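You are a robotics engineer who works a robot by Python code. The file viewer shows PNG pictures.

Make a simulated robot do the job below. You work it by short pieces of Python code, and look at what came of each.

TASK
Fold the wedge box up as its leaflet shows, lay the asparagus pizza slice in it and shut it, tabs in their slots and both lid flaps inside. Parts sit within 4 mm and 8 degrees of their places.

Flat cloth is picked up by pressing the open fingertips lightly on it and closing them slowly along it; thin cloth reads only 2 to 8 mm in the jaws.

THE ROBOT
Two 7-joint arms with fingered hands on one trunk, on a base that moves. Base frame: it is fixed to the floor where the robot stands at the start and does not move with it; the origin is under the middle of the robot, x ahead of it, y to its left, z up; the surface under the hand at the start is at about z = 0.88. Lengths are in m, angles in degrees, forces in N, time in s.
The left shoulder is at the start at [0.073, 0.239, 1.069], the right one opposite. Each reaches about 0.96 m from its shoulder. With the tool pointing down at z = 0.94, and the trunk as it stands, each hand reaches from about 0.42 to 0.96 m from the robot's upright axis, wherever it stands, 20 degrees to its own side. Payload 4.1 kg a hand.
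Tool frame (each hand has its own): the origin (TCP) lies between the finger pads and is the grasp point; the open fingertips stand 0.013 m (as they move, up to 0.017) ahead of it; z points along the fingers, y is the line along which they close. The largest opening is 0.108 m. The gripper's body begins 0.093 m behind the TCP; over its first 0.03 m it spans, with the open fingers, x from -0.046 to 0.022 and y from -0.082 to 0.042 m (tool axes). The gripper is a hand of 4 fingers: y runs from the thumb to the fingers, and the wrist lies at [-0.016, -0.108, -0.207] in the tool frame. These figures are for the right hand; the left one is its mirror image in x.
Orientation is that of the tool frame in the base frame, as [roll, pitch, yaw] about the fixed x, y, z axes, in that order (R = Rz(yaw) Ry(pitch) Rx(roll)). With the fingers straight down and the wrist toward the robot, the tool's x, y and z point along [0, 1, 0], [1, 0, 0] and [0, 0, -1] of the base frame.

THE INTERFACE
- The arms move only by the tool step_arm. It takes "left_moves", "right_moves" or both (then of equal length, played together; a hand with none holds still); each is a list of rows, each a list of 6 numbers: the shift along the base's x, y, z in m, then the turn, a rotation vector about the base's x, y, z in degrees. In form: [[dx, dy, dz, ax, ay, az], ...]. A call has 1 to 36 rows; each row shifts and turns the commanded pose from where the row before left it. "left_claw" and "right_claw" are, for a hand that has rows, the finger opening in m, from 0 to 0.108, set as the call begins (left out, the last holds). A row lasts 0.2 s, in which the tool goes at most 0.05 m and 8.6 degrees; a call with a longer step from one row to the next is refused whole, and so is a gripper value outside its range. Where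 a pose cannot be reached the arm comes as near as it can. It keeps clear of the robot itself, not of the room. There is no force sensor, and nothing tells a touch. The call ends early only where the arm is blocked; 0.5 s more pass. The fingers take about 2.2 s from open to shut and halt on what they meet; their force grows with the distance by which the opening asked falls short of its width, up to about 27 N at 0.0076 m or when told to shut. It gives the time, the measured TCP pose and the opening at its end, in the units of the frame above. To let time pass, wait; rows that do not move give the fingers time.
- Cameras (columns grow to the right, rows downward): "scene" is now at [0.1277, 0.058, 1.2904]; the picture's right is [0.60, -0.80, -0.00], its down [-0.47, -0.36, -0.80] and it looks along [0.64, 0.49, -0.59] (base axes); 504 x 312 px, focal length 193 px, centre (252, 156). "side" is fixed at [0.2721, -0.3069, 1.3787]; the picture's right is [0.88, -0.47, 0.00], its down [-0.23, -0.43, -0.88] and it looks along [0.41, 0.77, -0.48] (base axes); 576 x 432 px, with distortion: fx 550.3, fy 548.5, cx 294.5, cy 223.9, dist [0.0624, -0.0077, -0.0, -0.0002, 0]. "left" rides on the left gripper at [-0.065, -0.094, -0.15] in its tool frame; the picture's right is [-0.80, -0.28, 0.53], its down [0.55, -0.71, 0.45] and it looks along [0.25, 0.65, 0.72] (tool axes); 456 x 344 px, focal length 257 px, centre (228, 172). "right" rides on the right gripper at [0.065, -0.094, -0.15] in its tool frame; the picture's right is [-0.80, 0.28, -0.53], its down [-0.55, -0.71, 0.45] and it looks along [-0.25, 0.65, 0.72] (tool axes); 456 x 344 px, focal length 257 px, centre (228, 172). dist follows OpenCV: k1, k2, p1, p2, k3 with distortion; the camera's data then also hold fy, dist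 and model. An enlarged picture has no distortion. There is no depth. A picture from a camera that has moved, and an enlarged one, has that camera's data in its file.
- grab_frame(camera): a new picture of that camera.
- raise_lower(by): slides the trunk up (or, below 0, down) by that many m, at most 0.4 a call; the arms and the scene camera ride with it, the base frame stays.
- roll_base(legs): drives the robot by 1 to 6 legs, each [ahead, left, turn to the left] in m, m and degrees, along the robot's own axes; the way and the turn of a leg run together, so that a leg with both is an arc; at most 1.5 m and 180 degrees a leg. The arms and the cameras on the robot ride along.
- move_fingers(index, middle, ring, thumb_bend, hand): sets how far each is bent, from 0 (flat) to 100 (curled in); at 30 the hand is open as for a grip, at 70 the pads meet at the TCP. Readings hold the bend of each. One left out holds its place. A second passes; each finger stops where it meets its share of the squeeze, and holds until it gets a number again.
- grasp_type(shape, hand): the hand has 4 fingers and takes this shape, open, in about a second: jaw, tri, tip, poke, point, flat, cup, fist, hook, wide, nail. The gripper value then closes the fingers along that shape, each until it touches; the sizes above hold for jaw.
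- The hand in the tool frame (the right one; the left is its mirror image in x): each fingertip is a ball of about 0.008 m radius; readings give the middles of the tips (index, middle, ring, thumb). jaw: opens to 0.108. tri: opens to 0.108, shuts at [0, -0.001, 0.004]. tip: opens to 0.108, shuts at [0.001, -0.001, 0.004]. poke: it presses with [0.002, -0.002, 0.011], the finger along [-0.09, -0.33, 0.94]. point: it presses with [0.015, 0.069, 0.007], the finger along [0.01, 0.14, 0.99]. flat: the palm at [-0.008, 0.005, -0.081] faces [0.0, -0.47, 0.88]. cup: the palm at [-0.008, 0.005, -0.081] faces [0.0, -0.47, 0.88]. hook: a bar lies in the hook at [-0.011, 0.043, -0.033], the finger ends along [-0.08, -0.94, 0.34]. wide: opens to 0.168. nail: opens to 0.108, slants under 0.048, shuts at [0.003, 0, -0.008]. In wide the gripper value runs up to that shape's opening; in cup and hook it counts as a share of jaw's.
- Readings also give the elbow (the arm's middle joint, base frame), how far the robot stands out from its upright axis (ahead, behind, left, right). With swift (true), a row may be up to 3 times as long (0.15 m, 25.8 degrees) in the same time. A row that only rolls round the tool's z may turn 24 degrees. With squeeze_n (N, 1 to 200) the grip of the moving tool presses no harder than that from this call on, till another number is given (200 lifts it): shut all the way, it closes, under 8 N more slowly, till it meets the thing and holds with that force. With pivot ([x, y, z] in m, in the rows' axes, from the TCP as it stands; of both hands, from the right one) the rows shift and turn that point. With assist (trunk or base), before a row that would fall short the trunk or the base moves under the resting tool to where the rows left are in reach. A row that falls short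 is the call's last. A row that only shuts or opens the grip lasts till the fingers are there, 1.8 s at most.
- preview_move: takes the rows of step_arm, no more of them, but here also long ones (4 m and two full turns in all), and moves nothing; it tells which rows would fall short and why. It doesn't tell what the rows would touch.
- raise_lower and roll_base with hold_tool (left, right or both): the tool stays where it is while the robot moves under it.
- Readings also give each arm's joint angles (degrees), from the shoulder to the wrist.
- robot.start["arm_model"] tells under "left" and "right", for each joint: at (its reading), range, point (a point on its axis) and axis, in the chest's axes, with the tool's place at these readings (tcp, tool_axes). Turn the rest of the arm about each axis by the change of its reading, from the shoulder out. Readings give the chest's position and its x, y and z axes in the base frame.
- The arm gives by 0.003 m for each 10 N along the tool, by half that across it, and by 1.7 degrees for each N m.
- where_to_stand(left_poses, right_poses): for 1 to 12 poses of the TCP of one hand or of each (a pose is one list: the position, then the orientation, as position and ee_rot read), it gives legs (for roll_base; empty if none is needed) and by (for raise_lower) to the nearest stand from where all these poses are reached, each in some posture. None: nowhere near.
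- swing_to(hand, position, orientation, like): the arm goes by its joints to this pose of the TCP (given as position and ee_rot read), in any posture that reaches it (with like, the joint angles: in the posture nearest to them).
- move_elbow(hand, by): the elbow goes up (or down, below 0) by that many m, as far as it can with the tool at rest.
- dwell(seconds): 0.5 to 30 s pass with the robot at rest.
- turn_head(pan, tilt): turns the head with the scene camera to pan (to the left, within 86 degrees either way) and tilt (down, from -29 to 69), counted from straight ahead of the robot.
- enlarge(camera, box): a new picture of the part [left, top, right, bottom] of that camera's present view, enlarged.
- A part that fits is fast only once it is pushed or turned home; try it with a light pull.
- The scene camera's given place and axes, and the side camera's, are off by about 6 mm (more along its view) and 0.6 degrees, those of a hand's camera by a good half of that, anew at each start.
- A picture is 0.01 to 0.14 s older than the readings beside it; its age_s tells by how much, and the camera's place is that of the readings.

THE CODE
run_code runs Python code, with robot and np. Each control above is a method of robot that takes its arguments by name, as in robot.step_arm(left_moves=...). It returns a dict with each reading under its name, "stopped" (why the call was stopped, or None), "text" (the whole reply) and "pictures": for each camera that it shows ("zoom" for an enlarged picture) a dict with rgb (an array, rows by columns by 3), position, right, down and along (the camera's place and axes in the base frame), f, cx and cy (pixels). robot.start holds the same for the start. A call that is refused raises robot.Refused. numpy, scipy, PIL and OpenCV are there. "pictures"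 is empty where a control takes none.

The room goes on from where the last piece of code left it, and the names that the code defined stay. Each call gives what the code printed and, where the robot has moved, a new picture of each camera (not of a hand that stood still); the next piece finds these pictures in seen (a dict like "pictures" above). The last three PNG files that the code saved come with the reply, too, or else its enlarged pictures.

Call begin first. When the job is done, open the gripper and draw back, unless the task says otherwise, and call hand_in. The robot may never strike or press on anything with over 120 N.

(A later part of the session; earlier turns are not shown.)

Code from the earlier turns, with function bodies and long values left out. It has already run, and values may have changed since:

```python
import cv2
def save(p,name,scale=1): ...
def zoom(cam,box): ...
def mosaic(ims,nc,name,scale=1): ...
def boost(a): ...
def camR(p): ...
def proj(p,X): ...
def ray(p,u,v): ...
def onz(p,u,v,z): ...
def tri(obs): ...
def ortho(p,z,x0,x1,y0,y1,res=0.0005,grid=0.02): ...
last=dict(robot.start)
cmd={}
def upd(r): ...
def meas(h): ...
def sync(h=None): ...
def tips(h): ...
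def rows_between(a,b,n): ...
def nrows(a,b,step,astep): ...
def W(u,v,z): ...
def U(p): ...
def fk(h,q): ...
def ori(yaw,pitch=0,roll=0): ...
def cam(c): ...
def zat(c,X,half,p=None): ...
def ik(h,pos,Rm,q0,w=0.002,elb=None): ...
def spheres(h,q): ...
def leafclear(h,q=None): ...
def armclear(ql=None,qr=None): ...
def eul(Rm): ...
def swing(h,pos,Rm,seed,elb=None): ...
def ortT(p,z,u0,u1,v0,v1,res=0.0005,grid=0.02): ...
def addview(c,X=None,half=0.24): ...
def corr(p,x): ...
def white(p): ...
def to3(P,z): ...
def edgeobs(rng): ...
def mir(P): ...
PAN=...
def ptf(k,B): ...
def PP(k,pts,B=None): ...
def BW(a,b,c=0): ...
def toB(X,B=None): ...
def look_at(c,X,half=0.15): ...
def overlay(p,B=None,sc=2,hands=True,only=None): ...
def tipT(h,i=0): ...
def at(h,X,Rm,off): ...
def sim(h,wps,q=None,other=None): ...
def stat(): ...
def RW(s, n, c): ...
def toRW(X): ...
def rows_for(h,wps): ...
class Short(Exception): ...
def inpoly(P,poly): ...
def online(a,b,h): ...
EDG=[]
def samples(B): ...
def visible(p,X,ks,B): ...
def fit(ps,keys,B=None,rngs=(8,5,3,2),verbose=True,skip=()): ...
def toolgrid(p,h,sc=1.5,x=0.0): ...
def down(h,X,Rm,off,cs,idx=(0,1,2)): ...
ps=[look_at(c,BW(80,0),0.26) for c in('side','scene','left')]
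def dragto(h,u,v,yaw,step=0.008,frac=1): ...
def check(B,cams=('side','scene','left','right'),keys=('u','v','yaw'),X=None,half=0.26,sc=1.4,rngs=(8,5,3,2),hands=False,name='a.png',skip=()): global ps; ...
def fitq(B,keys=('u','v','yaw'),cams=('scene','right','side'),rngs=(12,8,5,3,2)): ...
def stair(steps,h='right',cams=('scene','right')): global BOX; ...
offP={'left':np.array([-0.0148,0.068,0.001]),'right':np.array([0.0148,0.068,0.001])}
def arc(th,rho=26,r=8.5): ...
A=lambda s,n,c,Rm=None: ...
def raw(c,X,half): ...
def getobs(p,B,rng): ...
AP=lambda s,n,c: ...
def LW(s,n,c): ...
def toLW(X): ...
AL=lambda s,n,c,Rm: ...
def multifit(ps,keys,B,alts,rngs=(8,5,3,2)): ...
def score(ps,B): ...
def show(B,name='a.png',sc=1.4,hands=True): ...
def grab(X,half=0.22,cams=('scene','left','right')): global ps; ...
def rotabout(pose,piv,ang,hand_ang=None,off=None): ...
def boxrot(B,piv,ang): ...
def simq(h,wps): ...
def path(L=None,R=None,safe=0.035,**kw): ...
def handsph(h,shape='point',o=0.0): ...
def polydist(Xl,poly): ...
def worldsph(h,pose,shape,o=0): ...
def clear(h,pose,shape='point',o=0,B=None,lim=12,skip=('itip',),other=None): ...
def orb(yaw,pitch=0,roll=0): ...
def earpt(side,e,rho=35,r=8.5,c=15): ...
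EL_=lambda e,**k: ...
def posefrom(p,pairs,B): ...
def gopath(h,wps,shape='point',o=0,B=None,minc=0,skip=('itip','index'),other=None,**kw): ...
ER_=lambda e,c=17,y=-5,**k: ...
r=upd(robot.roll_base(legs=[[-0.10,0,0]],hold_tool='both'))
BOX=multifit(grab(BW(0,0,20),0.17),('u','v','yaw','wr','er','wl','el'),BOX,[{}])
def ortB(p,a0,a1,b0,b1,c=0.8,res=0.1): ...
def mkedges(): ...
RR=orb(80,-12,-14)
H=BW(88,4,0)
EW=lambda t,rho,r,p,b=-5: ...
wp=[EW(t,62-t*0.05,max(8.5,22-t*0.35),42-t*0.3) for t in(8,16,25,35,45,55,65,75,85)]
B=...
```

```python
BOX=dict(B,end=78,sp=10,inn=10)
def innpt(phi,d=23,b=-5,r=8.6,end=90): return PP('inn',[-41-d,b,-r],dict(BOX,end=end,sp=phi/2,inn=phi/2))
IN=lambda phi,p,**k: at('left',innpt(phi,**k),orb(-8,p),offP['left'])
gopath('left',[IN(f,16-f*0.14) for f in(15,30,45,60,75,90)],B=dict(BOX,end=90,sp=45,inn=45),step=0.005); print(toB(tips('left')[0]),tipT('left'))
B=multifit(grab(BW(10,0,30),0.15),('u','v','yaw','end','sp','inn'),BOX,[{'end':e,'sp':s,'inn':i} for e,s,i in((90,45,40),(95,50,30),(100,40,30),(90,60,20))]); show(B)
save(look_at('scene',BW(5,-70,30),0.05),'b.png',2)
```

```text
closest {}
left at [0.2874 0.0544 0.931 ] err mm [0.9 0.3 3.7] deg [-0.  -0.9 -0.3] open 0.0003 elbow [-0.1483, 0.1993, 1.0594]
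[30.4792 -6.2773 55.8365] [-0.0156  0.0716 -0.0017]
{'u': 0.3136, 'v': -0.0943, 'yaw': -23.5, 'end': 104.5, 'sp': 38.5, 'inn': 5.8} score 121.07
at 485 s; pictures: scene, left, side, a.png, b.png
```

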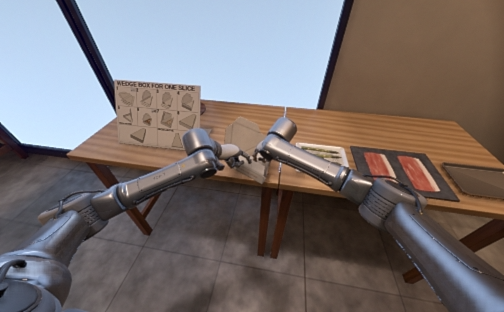

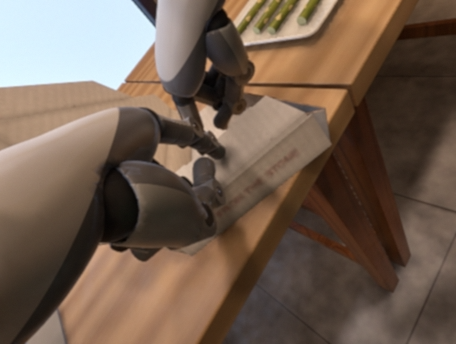

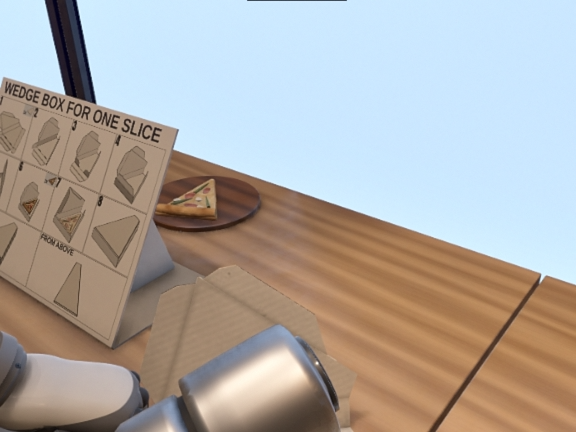

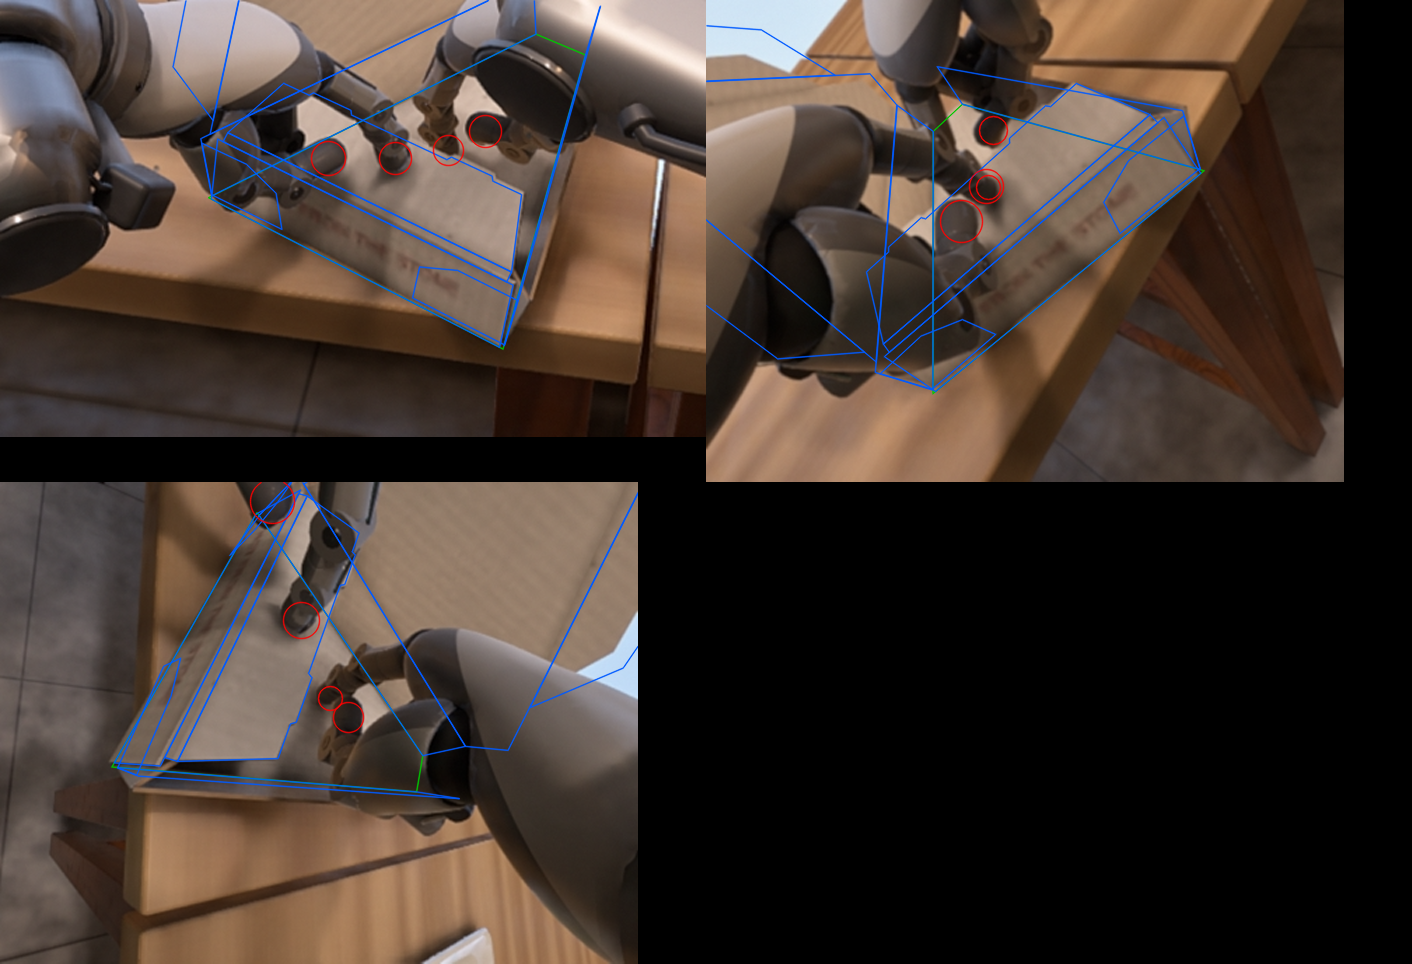

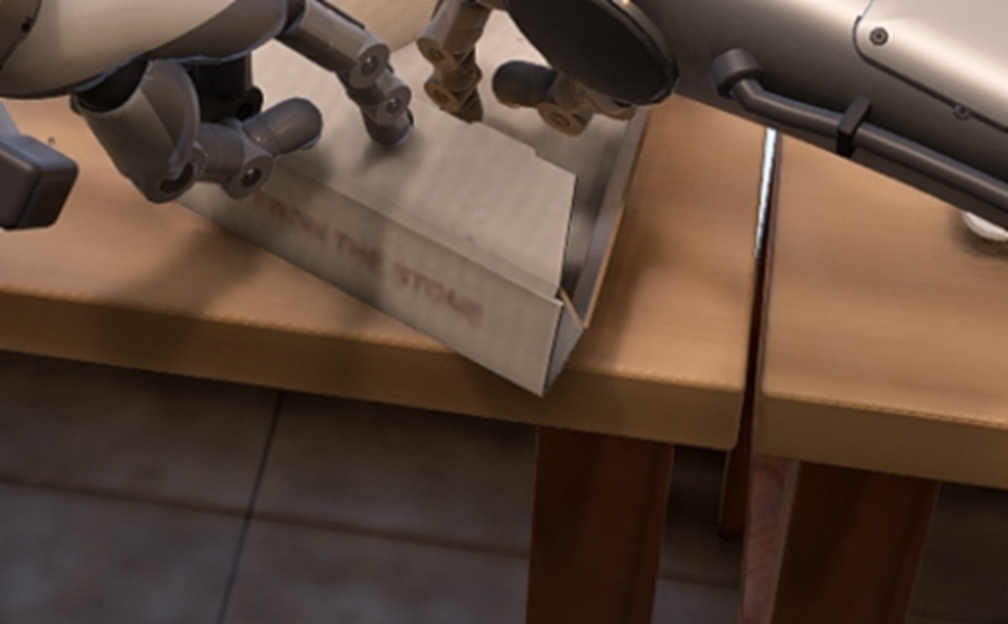

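```python
KE=('u','v','yaw','end','sp','inn','wl','wr')
def endalts(L): return [{'end':e,'sp':f*0.6,'inn':f*0.4} for e,f in L]
B=multifit(ps,KE,dict(B,wl=72,wr=70,el=115,er=115),endalts([(104,45),(100,50)]))
BOX=B
TP=lambda a,c,p,b=-5: at('left',BW(a,b,c),orb(-8,p),offP['left'])
path(L=[TP(22,52,10),TP(20,52,20),TP(20,51,32)],step=0.005,astep=4); print(toB(tips('left')[0]),tipT('left'))
path(L=[TP(20,46,32),TP(20,41,32)],step=0.003); print(toB(tips('left')[0]),tipT('left'))
B=multifit(grab(BW(10,0,30),0.15),KE,BOX,[dict(x,wl=w,wr=w) for x in endalts([(100,55),(95,70),(90,80),(100,70)]) for w in(72,80)]); show(B)
```

```text
{'u': 0.3145, 'v': -0.0944, 'yaw': -23.9, 'end': 105.5, 'sp': 59.6, 'inn': -26.4, 'wl': 72.3, 'wr': 74.4} score 151.17
left at [0.2917 0.0537 0.901 ] err mm [0.4 0.4 3. ] deg [ 0.1 -0.3 -0.3] open 0.1034 elbow [-0.2426, 0.1417, 0.9776]
[18.4657 -4.8172 54.2511] [-0.0149  0.0666  0.0001]
left at [0.2905 0.0544 0.8926] err mm [-0.8  1.1  4.6] deg [ 0.1 -0.7 -0.2] open 0.0 elbow [-0.2455, 0.1387, 0.9737]
[20.1349 -4.3734 51.211 ] [-0.0148  0.0719 -0.0024]
{'u': 0.3128, 'v': -0.0944, 'yaw': -24.4, 'end': 110.5, 'sp': 6.0, 'inn': 23.0, 'wl': 70.6, 'wr': 70.4} score 129.65
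at 488 s; pictures: scene, right, left, side, a.png
```

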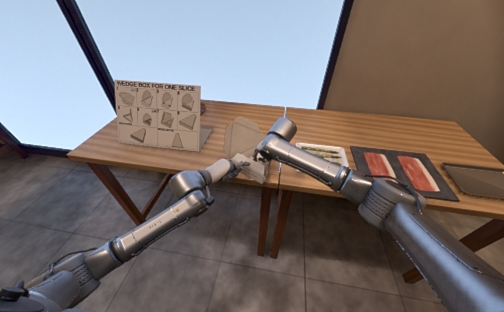

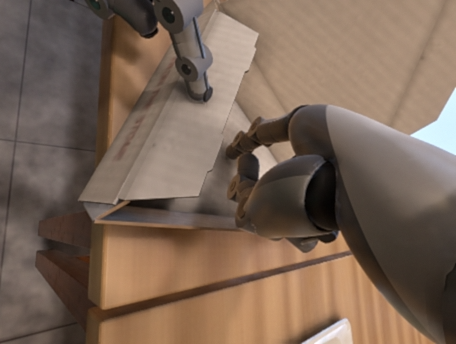

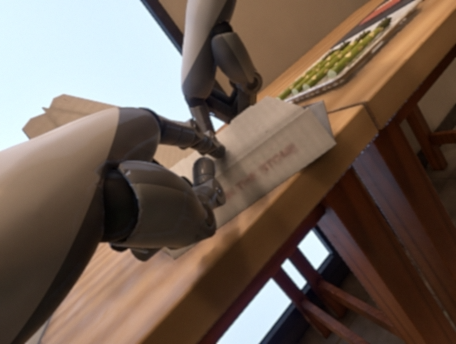

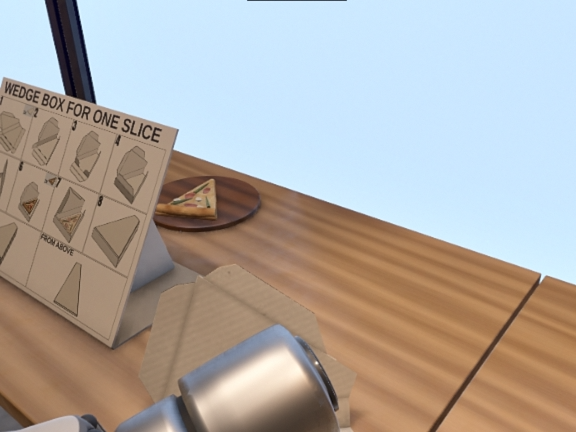

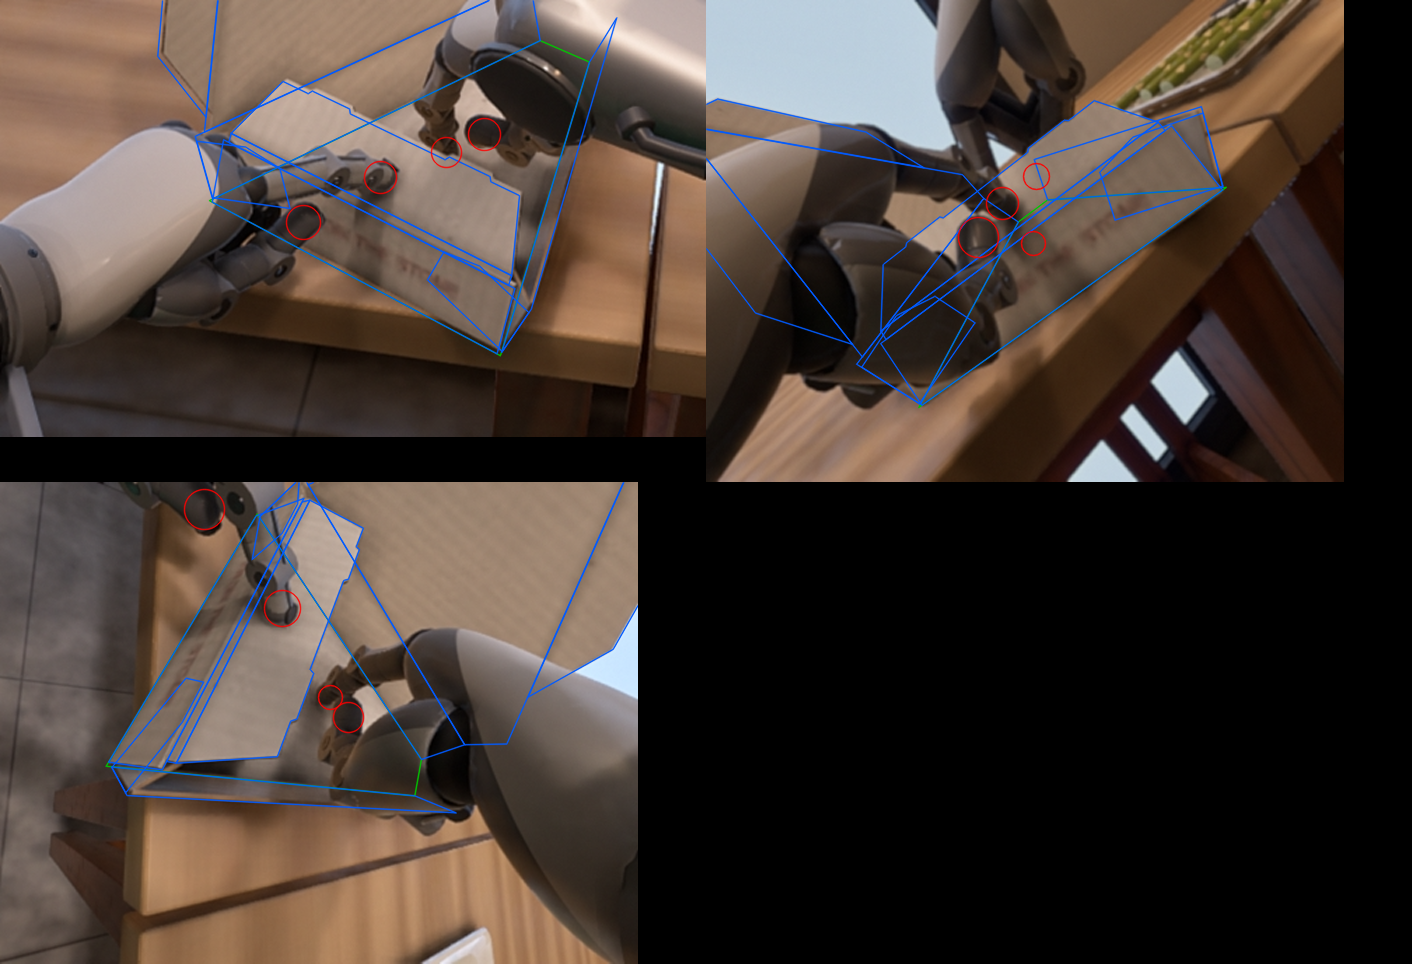

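```python
BOX=B
path(L=[TP(15,54,32),TP(-10,62,25),TP(-40,70,15),TP(-70,90,0)],step=0.006,quiet=True); upd(robot.dwell(seconds=0.7))
B=multifit(grab(BW(10,0,30),0.15),KE+('el','er'),dict(BOX,el=104,er=103),[dict(x,wl=w,wr=w) for x in endalts([(60,5),(70,5),(65,15),(75,15)]) for w in(74,80)]); show(B)
mosaic([look_at('right',BW(0,-50,30),0.07),look_at('right',BW(0,55,30),0.07)],2,'b.png',2)
```

```text
{'u': 0.315, 'v': -0.0964, 'yaw': -24.1, 'end': 77.0, 'sp': 3.7, 'inn': 13.7, 'wl': 78.1, 'wr': 82.4, 'el': 102.2, 'er': 107.2} score 129.66
at 495 s; pictures: scene, right, left, side, a.png, b.png
```

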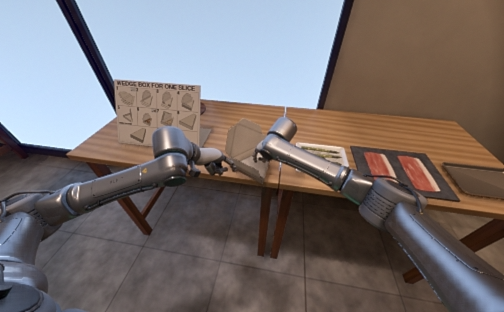

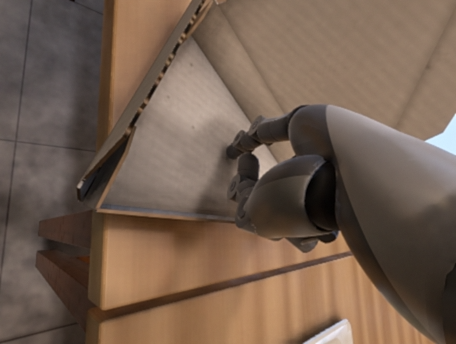

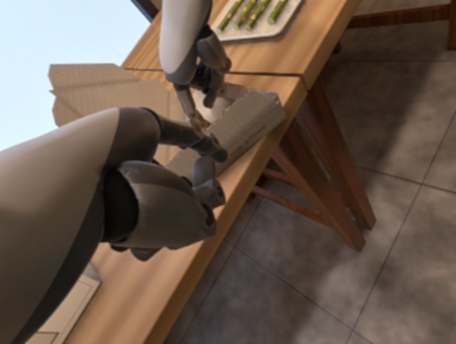

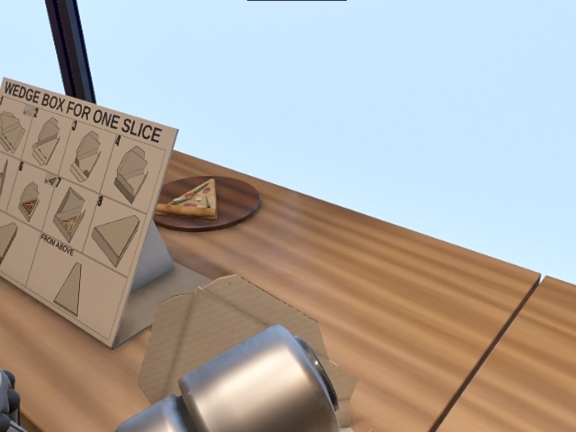

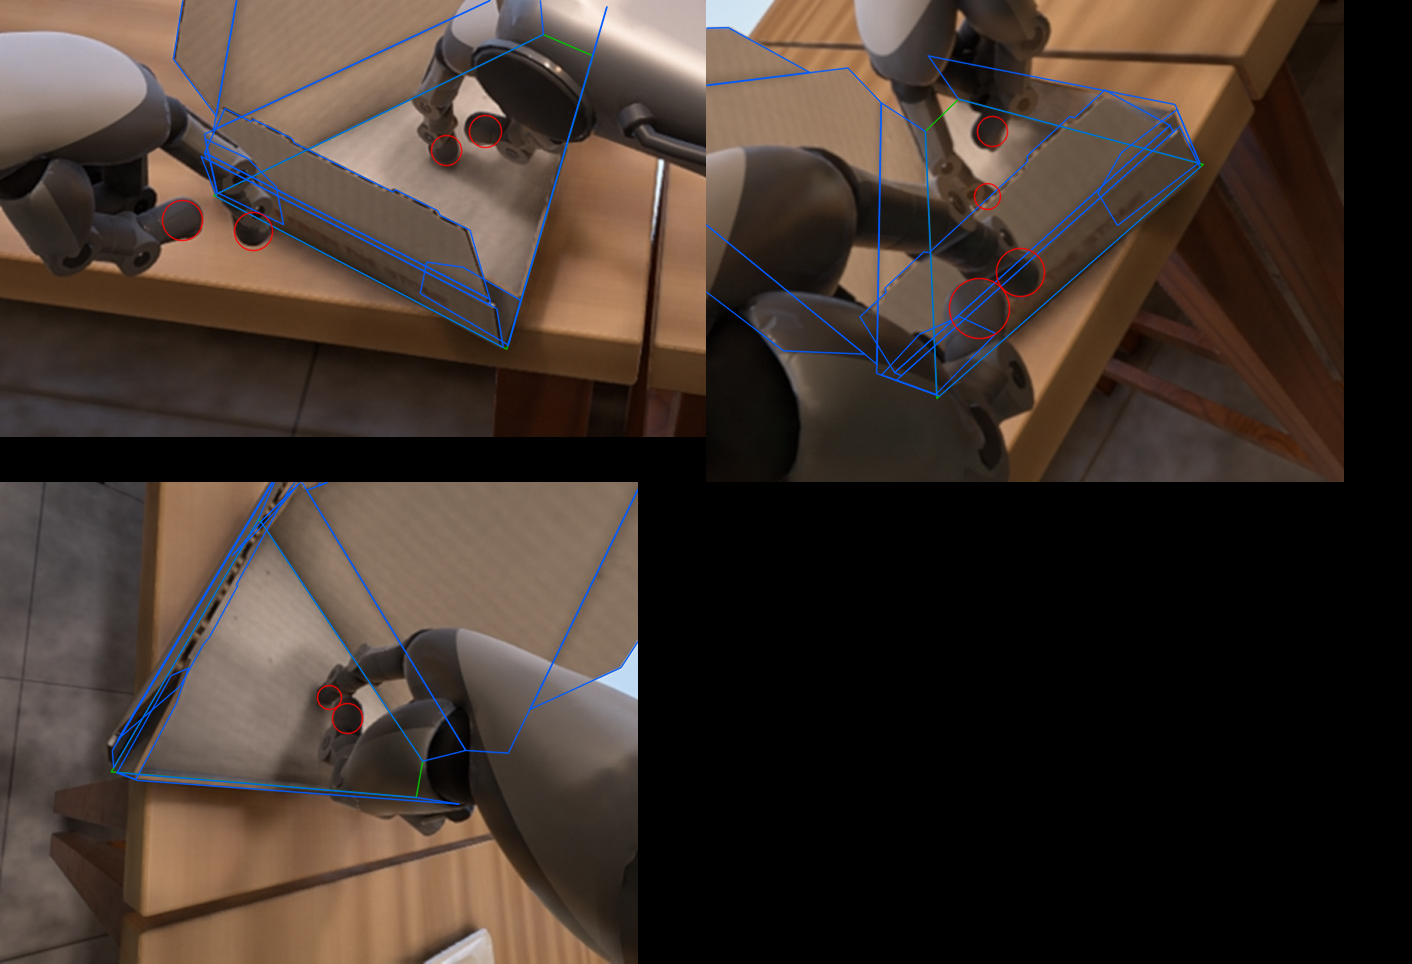

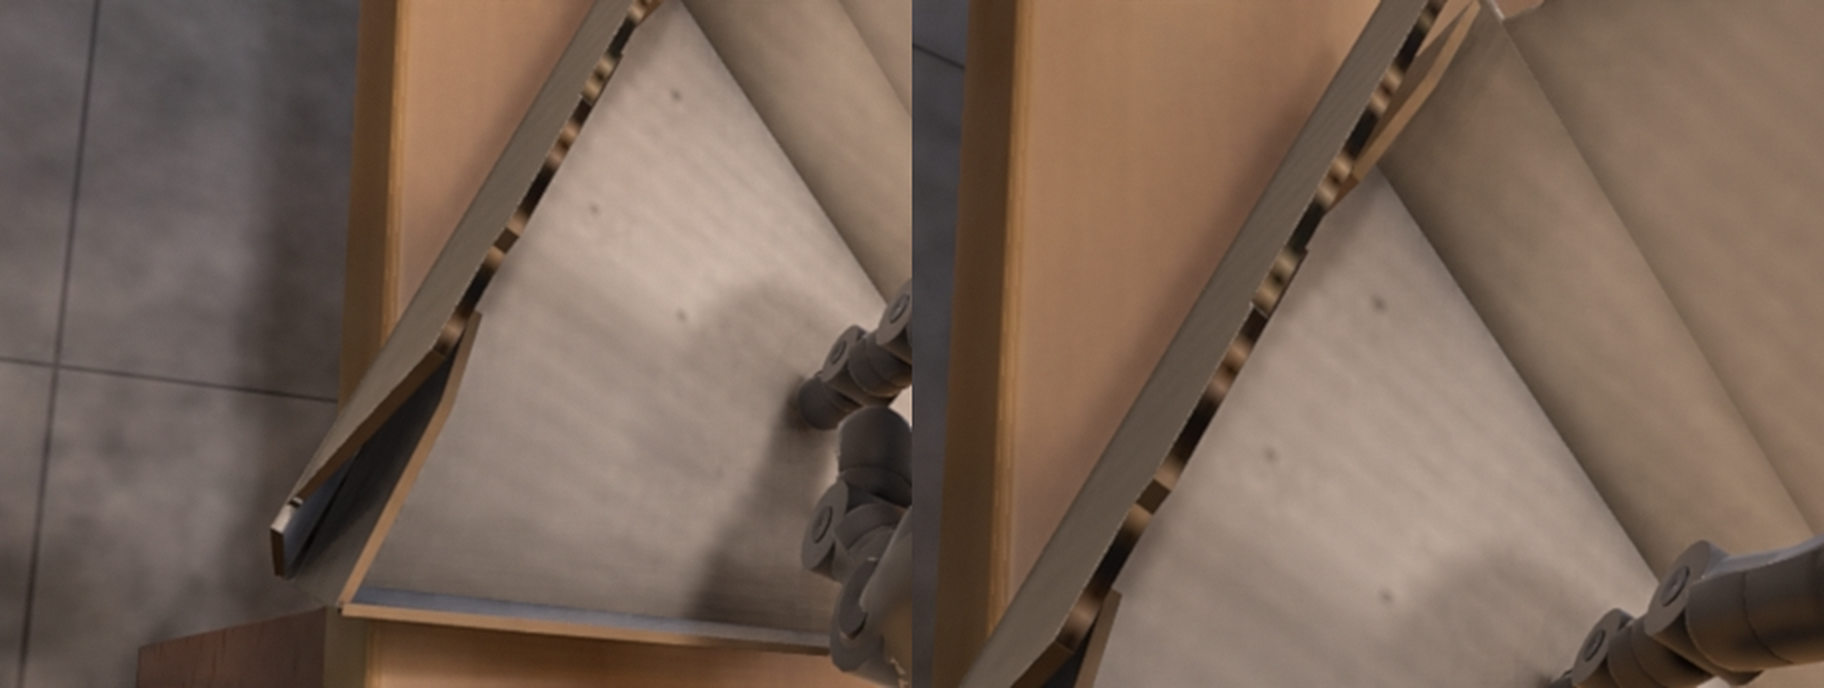

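```python
import inspect
BOX=B
print(B)
print(PAN)
print(stat())
```

```text
{'u': 0.3150032669177023, 'v': -0.09642977100512436, 'yaw': -24.11726351673263, 'z': 0.8822, 'rx': 0, 'ry': 0, 'wl': 78.0541665909943, 'wr': 82.36560222474577, 'el': 102.18103475493429, 'er': 107.24751410052815, 'lid': 5.042503102595544, 'fs': 0.0, 'fe': 0, 'end': 76.96342540837588, 'sp': 3.69167535605657, 'inn': 13.72792607086408}
{'floor': (None, None, [(0, 87.3), (203.7, 16), (203.7, -16), (0, -87.3)]), 'wl': ('floor', ((2, 86.7), (203.7, 16)), [(2, 86.7), (203.7, 16), (215.7, 50.4), (14, 121)]), 'wr': ('floor', ((203.7, -16), (2, -86.7)), [(2, -86.7), (203.7, -16), (215.7, -50.4), (14, -121)]), 'el': ('wl', ((2, 86.7), (14, 121)), [(2.3, 87.3), (13, 118.4), (-16, 128.5), (-36.3, 125), (-43.7, 103.4)]), 'er': ('wr', ((14, -121), (2, -86.7)), [(2.3, -87.3), (13, -118.4), (-16, -128.5), (-36.3, -125), (-43.7, -103.4)]), 'lid': ('wl', ((14, 121), (215.7, 50.4)), [(19, 119.2), (215.7, 50.4), (234, 73), (121.6, 247.7)]), 'fs': ('lid', ((121.6, 247.7), (234, 73)), [(211.4, 108.4), (215.8, 159.5), (161, 244.6), (144, 247.6), (125, 242.6)]), 'fe': ('lid', ((19, 119.2), (121.6, 247.7)), [(117, 242), (97.3, 247.4), (80.8, 245.3), (22, 171), (24, 125.4)]), 'end': ('floor', ((0, -85), (0, 85)), [(0, 85.4), (-36, 85.4), (-36, -85.4), (0, -85.4)]), 'sp': ('end', ((-36, -85), (-36, 85)), [(-36, 82), (-41, 82), (-41, -82), (-36, -82)]), 'inn': ('sp', ((-41, -85), (-41, 85)), [(-41, 82), (-75.3, 68.6), (-75.3, 53), (-77.3, 51.5), (-77.3, 29), (-75.3, 27.5), (-75.3, -27.5), (-77.3, -29), (-77.3, -51.5), (-75.3, -53), (-75.3, -68.6), (-41, -82)])}
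leaf L/R 0.28 0.282 arms 0.108
None
at 495 s; pictures: none, as the robot has not moved
```

```python
grab(BW(10,0,20),0.17,cams=('scene','left','right'))
show(BOX,'a.png',sc=1.0)
mosaic([p['rgb'] for p in ps],2,'b.png')
print(last['text'][:3000])
```

```text
time_s: 0.0
left_position: [0.4235, 0.5261, 1.1938]
left_ee_rot: [-179.9, 0.0, 90.0]
left_opening: 0.1074
left_shape: jaw
left_bend: [30.0, 30.0, 30.0, 30.0]
left_fingertips: [[-0.0087, 0.0609, 0.0043], [0.0099, 0.0601, 0.0038], [0.0284, 0.0623, 0.0006], [0.0067, -0.0608, 0.002]]
left_joint angles: [8.0, 97.2, 46.2, 112.3, 101.1, -103.4, 29.8]
left_elbow: [0.0983, 0.6171, 1.1405]
right_position: [0.5926, 0.0136, 1.1728]
right_ee_rot: [-179.9, 0.1, 90.0]
right_opening: 0.1075
right_shape: jaw
right_bend: [30.0, 30.0, 30.0, 30.0]
right_fingertips: [[0.0089, 0.0598, 0.0045], [-0.0104, 0.0615, 0.0046], [-0.0283, 0.0614, 0.0], [-0.0069, -0.0609, 0.0023]]
right_joint angles: [112.9, 42.4, -62.5, 83.4, -98.7, 97.3, -115.5]
right_elbow: [0.4132, -0.3184, 1.2857]
trunk travel left (down, up): [-0.575, 0.365]
robot x, y, heading: [0.0014, -0.0006, 0.2]
stands out: [0.674, 0.289, 0.688, 0.388]
chest position: [0.0032, 0.0021, 1.0681]
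chest axes: [[1.0, 0.0, -0.0032], [0.0, 1.0, -0.0019], [0.0032, 0.0019, 1.0]]
head pan, tilt: [37.1, 36.2]
at 495 s; pictures: a.png, b.png
```

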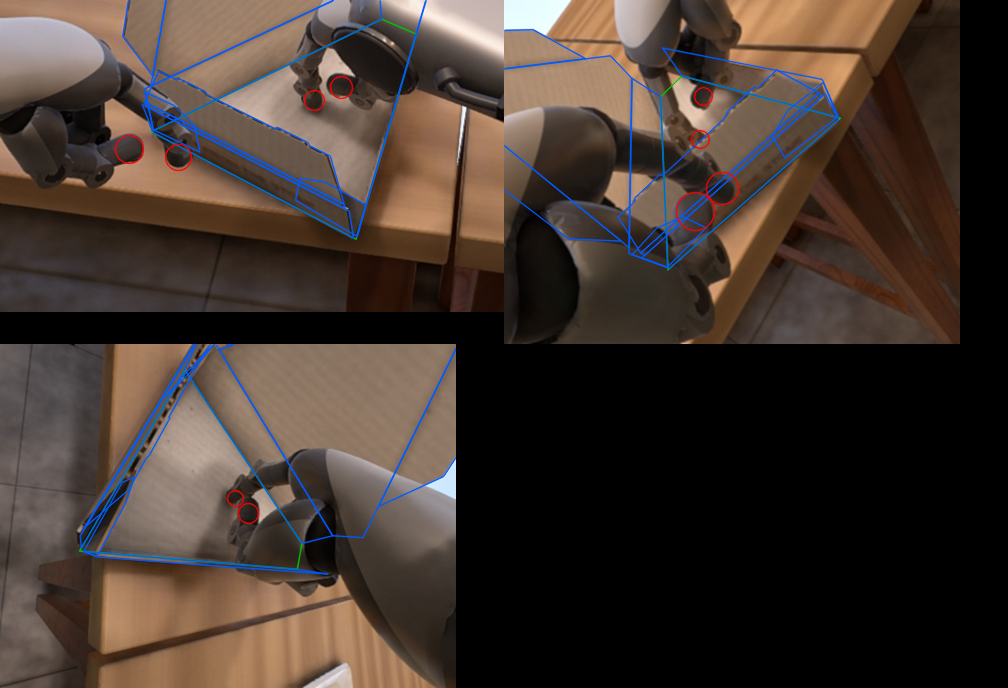

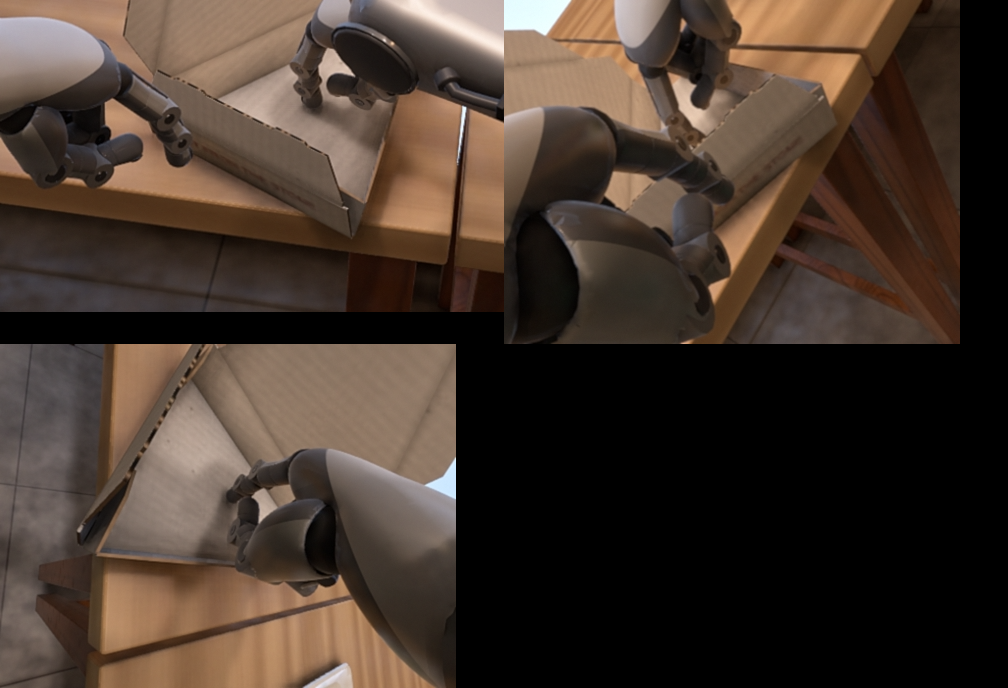

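```python
print(offP)
n,X,r=worldsph('left',(np.zeros(3),np.eye(3)),'point',0)
for a_,b_,c_ in zip(n,X,r): print(a_,(b_*1000).round(0),round(c_*1000,1))
```

```text
{'left': array([-0.0148,  0.068 ,  0.001 ]), 'right': array([0.0148, 0.068 , 0.001 ])}
index [ -9.  33. -91.] 9.5
index [ -9.  37. -85.] 9.4
index [-10.  40. -78.] 9.4
index [-10.  44. -72.] 9.3
index [-11.  47. -65.] 9.2
index [-11.  51. -59.] 9.1
index [-12.  54. -52.] 9.1
index [-12.  58. -46.] 9.0
index [-12.  58. -46.] 9.0
index [-12.  60. -39.] 8.9
index [-13.  62. -32.] 8.8
index [-14.  65. -25.] 8.6
index [-14.  67. -18.] 8.5
itip [-14.  67. -18.] 8.0
itip [-14.  68.  -9.] 7.8
itip [-15.  68.   0.] 7.5
thumb [   0.  -33. -110.] 16.0
thumb [  -0.  -31. -103.] 15.4
thumb [ -0. -30. -96.] 14.9
thumb [ -1. -28. -89.] 14.3
thumb [ -1. -26. -82.] 13.8
thumb [ -1. -25. -76.] 13.2
thumb [ -2. -23. -69.] 12.6
thumb [ -2. -22. -62.] 12.1
thumb [ -2. -20. -55.] 11.5
thumb [ -2. -20. -55.] 11.5
thumb [ -3. -14. -50.] 11.0
thumb [ -4.  -8. -45.] 10.5
thumb [ -6.  -3. -41.] 10.0
thumb [ -7.   3. -36.] 9.5
thumb [ -8.   9. -31.] 9.0
thumb [ -8.   9. -31.] 9.0
thumb [ -9.  17. -30.] 8.5
thumb [-10.  26. -30.] 8.0
thumb [-11.  34. -29.] 7.5
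mid [ 11.  38. -91.] 9.5
mid [ 11.  37. -83.] 9.4
mid [ 11.  35. -75.] 9.4
mid [ 11.  34. -67.] 9.3
mid [ 11.  32. -60.] 9.2
mid [ 11.  31. -52.] 9.1
mid [ 11.  29. -44.] 9.1
mid [ 11.  28. -36.] 9.0
mid [ 11.  28. -36.] 9.0
mid [ 11.  19. -36.] 9.0
mid [ 11.  11. -36.] 9.0
mid [ 11.   2. -36.] 9.0
mid [ 11.   2. -36.] 9.0
mid [ 11.  -1. -44.] 8.5
mid [ 11.  -3. -52.] 8.0
mid [ 11.  -6. -60.] 7.5
ring [ 38.  33. -91.] 9.5
ring [ 37.  32. -83.] 9.4
ring [ 35.  32. -75.] 9.4
ring [ 34.  31. -67.] 9.3
ring [ 33.  30. -60.] 9.2
ring [ 32.  29. -52.] 9.1
ring [ 30.  29. -44.] 9.1
ring [ 29.  28. -36.] 9.0
ring [ 29.  28. -36.] 9.0
ring [ 29.  19. -36.] 9.0
ring [ 29.  11. -36.] 9.0
ring [ 29.   2. -36.] 9.0
ring [ 29.   2. -36.] 9.0
ring [ 29.  -1. -44.] 8.5
ring [ 29.  -3. -52.] 8.0
ring [ 29.  -6. -60.] 7.5
palm [ -5.  22. -98.] 17.0
palm [  -5.   15. -101.] 17.2
palm [  -5.    9. -104.] 17.4
palm [  -5.    2. -108.] 17.6
palm [  -5.   -5. -111.] 17.8
palm [  -4.  -12. -114.] 18.0
palm [  -4.  -18. -117.] 18.2
palm [  -4.  -25. -120.] 18.4
palm [  -4.  -32. -124.] 18.6
palm [  -4.  -38. -127.] 18.8
palm [  -4.  -45. -130.] 19.0
palm [ 14.  22. -98.] 17.0
palm [  14.   15. -101.] 17.2
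palm [  13.    9. -104.] 17.4
palm [  13.    2. -108.] 17.6
palm [  13.   -5. -111.] 17.8
palm [  13.  -12. -114.] 18.0
palm [  12.  -18. -117.] 18.2
palm [  12.  -25. -120.] 18.4
palm [  12.  -32. -124.] 18.6
palm [  11.  -38. -127.] 18.8
palm [  11.  -45. -130.] 19.0
palm [ 33.  22. -98.] 17.0
palm [  32.   15. -101.] 17.2
palm [  32.    9. -104.] 17.4
palm [  31.    2. -108.] 17.6
palm [  30.   -5. -111.] 17.8
palm [  30.  -12. -114.] 18.0
palm [  29.  -18. -117.] 18.2
palm [  28.  -25. -120.] 18.4
palm [  28.  -32. -124.] 18.6
palm [  27.  -38. -127.] 18.8
palm [  26.  -45. -130.] 19.0
wrist [  16.  -62. -147.] 33.0
wrist [  16.  -67. -153.] 34.5
wrist [  16.  -71. -159.] 36.0
wrist [  16.  -76. -165.] 37.5
wrist [  16.  -80. -171.] 39.0
wrist [  16.  -85. -177.] 40.5
wrist [  16.  -90. -183.] 42.0
wrist [  16.  -94. -189.] 43.5
wrist [  16.  -99. -195.] 45.0
wrist [  16. -103. -201.] 46.5
wrist [  16. -108. -207.] 48.0
wrist [  16. -108. -207.] 48.0
wrist [  16. -113. -213.] 49.0
wrist [  16. -117. -219.] 50.0
wrist [  16. -122. -225.] 51.0
wrist [  16. -127. -232.] 52.0
wrist [  16. -132. -238.] 53.0
wrist [  16. -136. -244.] 54.0
wrist [  16. -141. -250.] 55.0
cam [ -10.  -75. -165.] 10.0
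cam [ -17.  -78. -164.] 10.0
cam [ -24.  -81. -164.] 10.0
cam [ -31.  -84. -163.] 10.0
cam [ -38.  -86. -162.] 10.0
cam [ -45.  -89. -162.] 10.0
cam [ -52.  -92. -161.] 10.0
cam [ -59.  -95. -161.] 10.0
cam [ -66.  -98. -160.] 10.0
cam [ -69. -103. -160.] 22.0
at 495 s; pictures: none, as the robot has not moved
```

```python
def edgept(e,f,b=-5,d=34.3,B=None): return toB(PP('inn',[-41-d,b,0],dict(B or BOX,end=e,sp=f/2,inn=f/2)))
def ballc(e,f,p,g=32,r=8.0):
    E=edgept(e,f); nu=max(82-p-g,e+f-180); t=np.radians(nu)
    return E[0]+r*np.sin(t),E[2]+r*np.cos(t)
plan=[(76,19,55),(74,35,53),(74,50,50),(75,65,46),(76,80,41),(79,93,36),(82,105,32),(88,125,30),(88,145,28)]
for e,f,p in plan:
    a,c=ballc(e,f,p); Bq=dict(BOX,end=e,sp=f/2,inn=f/2)
    print(e,f,p,edgept(e,f).round(1),round(a,1),round(c,1),clear('left',TP(a,c,p),'point',0,Bq,other=('right',cmd['right'],'point')))
w=[TP(-60,100,10),TP(-25,105,40),TP(-7,96,55)]
q=sim('left',w+[TP(*ballc(e,f,p),p) for e,f,p in plan])
print(last['left_joint angles'])
```

```text
76 19 55 [-6.1 -5.  74.1] -6.8 82.1 {}
74 35 53 [ 1.4 -5.  72. ] 1.0 80.0 {}
74 50 50 [10. -5. 68.] 10.0 76.0 {}
75 65 46 [18.5 -5.  61.6] 19.0 69.6 {}
76 80 41 [24.8 -5.  53.4] 26.1 61.3 {}
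79 93 36 [30.  -5.  44.2] 31.9 51.9 {'end': ('thumb', 12), 'sp': ('thumb', 10), 'inn': ('thumb', 10)}
82 105 32 [32.5 -5.  35. ] 35.0 42.6 {'el': ('ring', 12), 'end': ('thumb', 6), 'sp': ('thumb', 5), 'inn': ('thumb', 5)}
88 125 30 [31.9 -5.  19.8] 36.2 26.5 {'el': ('ring', 0), 'end': ('thumb', -2), 'sp': ('thumb', -2), 'inn': ('thumb', 2)}
88 145 28 [24.1 -5.  10.3] 30.5 15.1 {'el': ('ring', 4), 'end': ('index', 3), 'sp': ('index', -1), 'inn': ('index', -1), 'table': ('thumb', 8)}
sim left [ 15.  36. -35. 107.  21. -32.  20.] err 0.0 leaf 0.209 arms 0.084
[29.3, 58.5, -37.8, 132.6, 46.0, -71.3, 34.1]
at 495 s; pictures: none, as the robot has not moved
```

```python
TQ=lambda a,c,p,b=-12: at('left',BW(a,b,c),orb(-4,p),offP['left'])
gopath('left',[TQ(-60,102,10),TQ(-25,108,40),TQ(-7,96,55)],B=BOX)
grab(BW(0,0,45),0.15)
B=multifit(ps,['u','v','yaw','end','inn','wl','wr'],BOX,endalts([(76,18),(72,25)]),rngs=(5,3,2))
show(B,'a.png',1.4); print(toB(tips('left')).round(1), toB(tips('right'))[0].round(1))
```

```text
closest {}
left at [0.2832 0.0388 0.9254] err mm [ 1.  -1.   2.3] deg [ 0.1 -0.   0.3] open 0.1038 elbow [-0.2837, 0.0461, 0.9174]
{'u': 0.3143, 'v': -0.0961, 'yaw': -24.4, 'end': 75.6, 'inn': 9.9, 'wl': 78.1, 'wr': 81.3} score 125.28
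[[  -7.9  -12.7   98.1]
 [ -97.5   19.4   71.2]
 [-104.4   35.3   73.8]
 [ -50.1   -6.1   87.9]] [87.1  5.2  7.7]
at 497 s; pictures: scene, right, left, side, a.png
```

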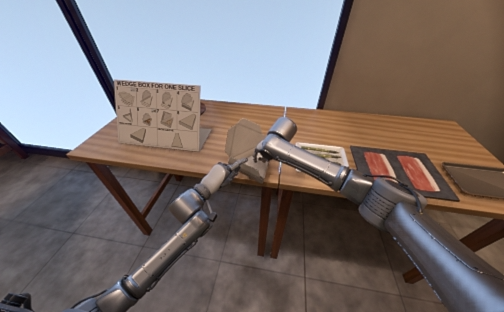

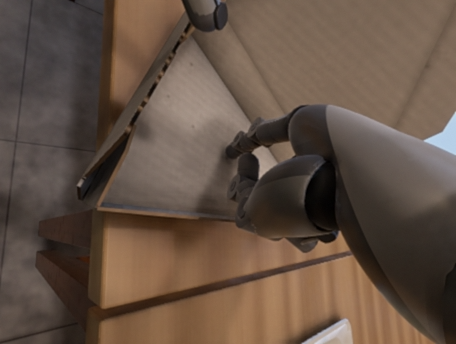

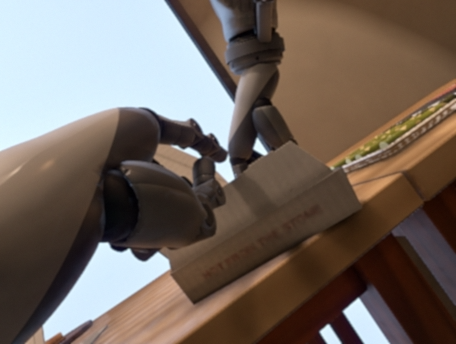

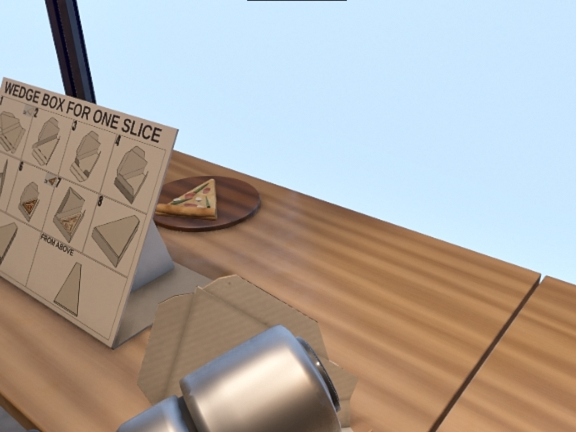

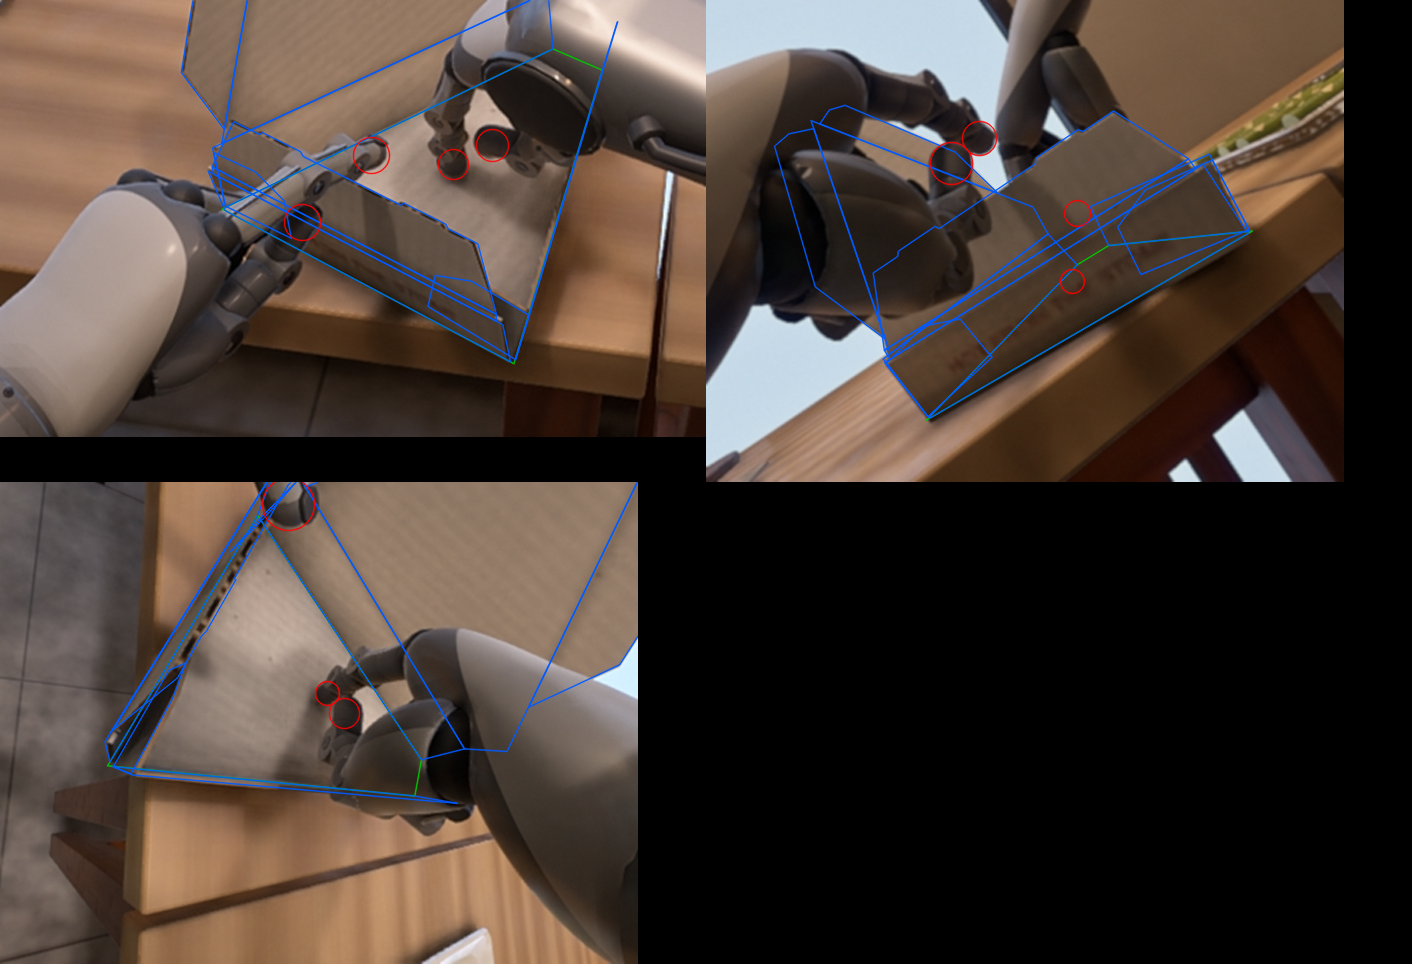

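```python
BOX=B
E=toB(PP('inn',[-75.3,-12,0])); print(E.round(1))
def tipgo(L,h='left',f=None,n=1,**kw):
    for x in L:
        path(**{h[0].upper():[(f or TQ)(*x)]},quiet=True,**kw)
        print(np.round(x,1),toB(tips(h))[0].round(1))
tipgo([(E[0]-0.5,86,55),(E[0]-0.5,81,55),(-3,78.5,54),(2,76.5,53),(10,73,50)],step=0.003)
grab(BW(10,0,45),0.15)
B=multifit(ps,['end','inn','wl','wr'],BOX,endalts([(76,50),(66,60),(85,35),(76,20)]),rngs=(8,5,3,2))
show(B,'a.png',1.4); print(B['end'],B['sp']+B['inn'])
```

```text
[ -5.5 -12.   73.9]
[-6. 86. 55.] [ -6.9 -11.8  86.8]
[-6. 81. 55.] [ -6.2 -11.3  82.6]
[-3.  78.5 54. ] [ -3.5 -11.8  80.4]
[ 2.  76.5 53. ] [  3.  -11.3  77.6]
[10 73 50] [  8.6 -11.1  74.2]
{'end': 75.5, 'inn': 8.9, 'wl': 77.6, 'wr': 82.1} score 111.05
75.47448685439838 20.928016403983897
at 501 s; pictures: scene, right, left, side, a.png
```

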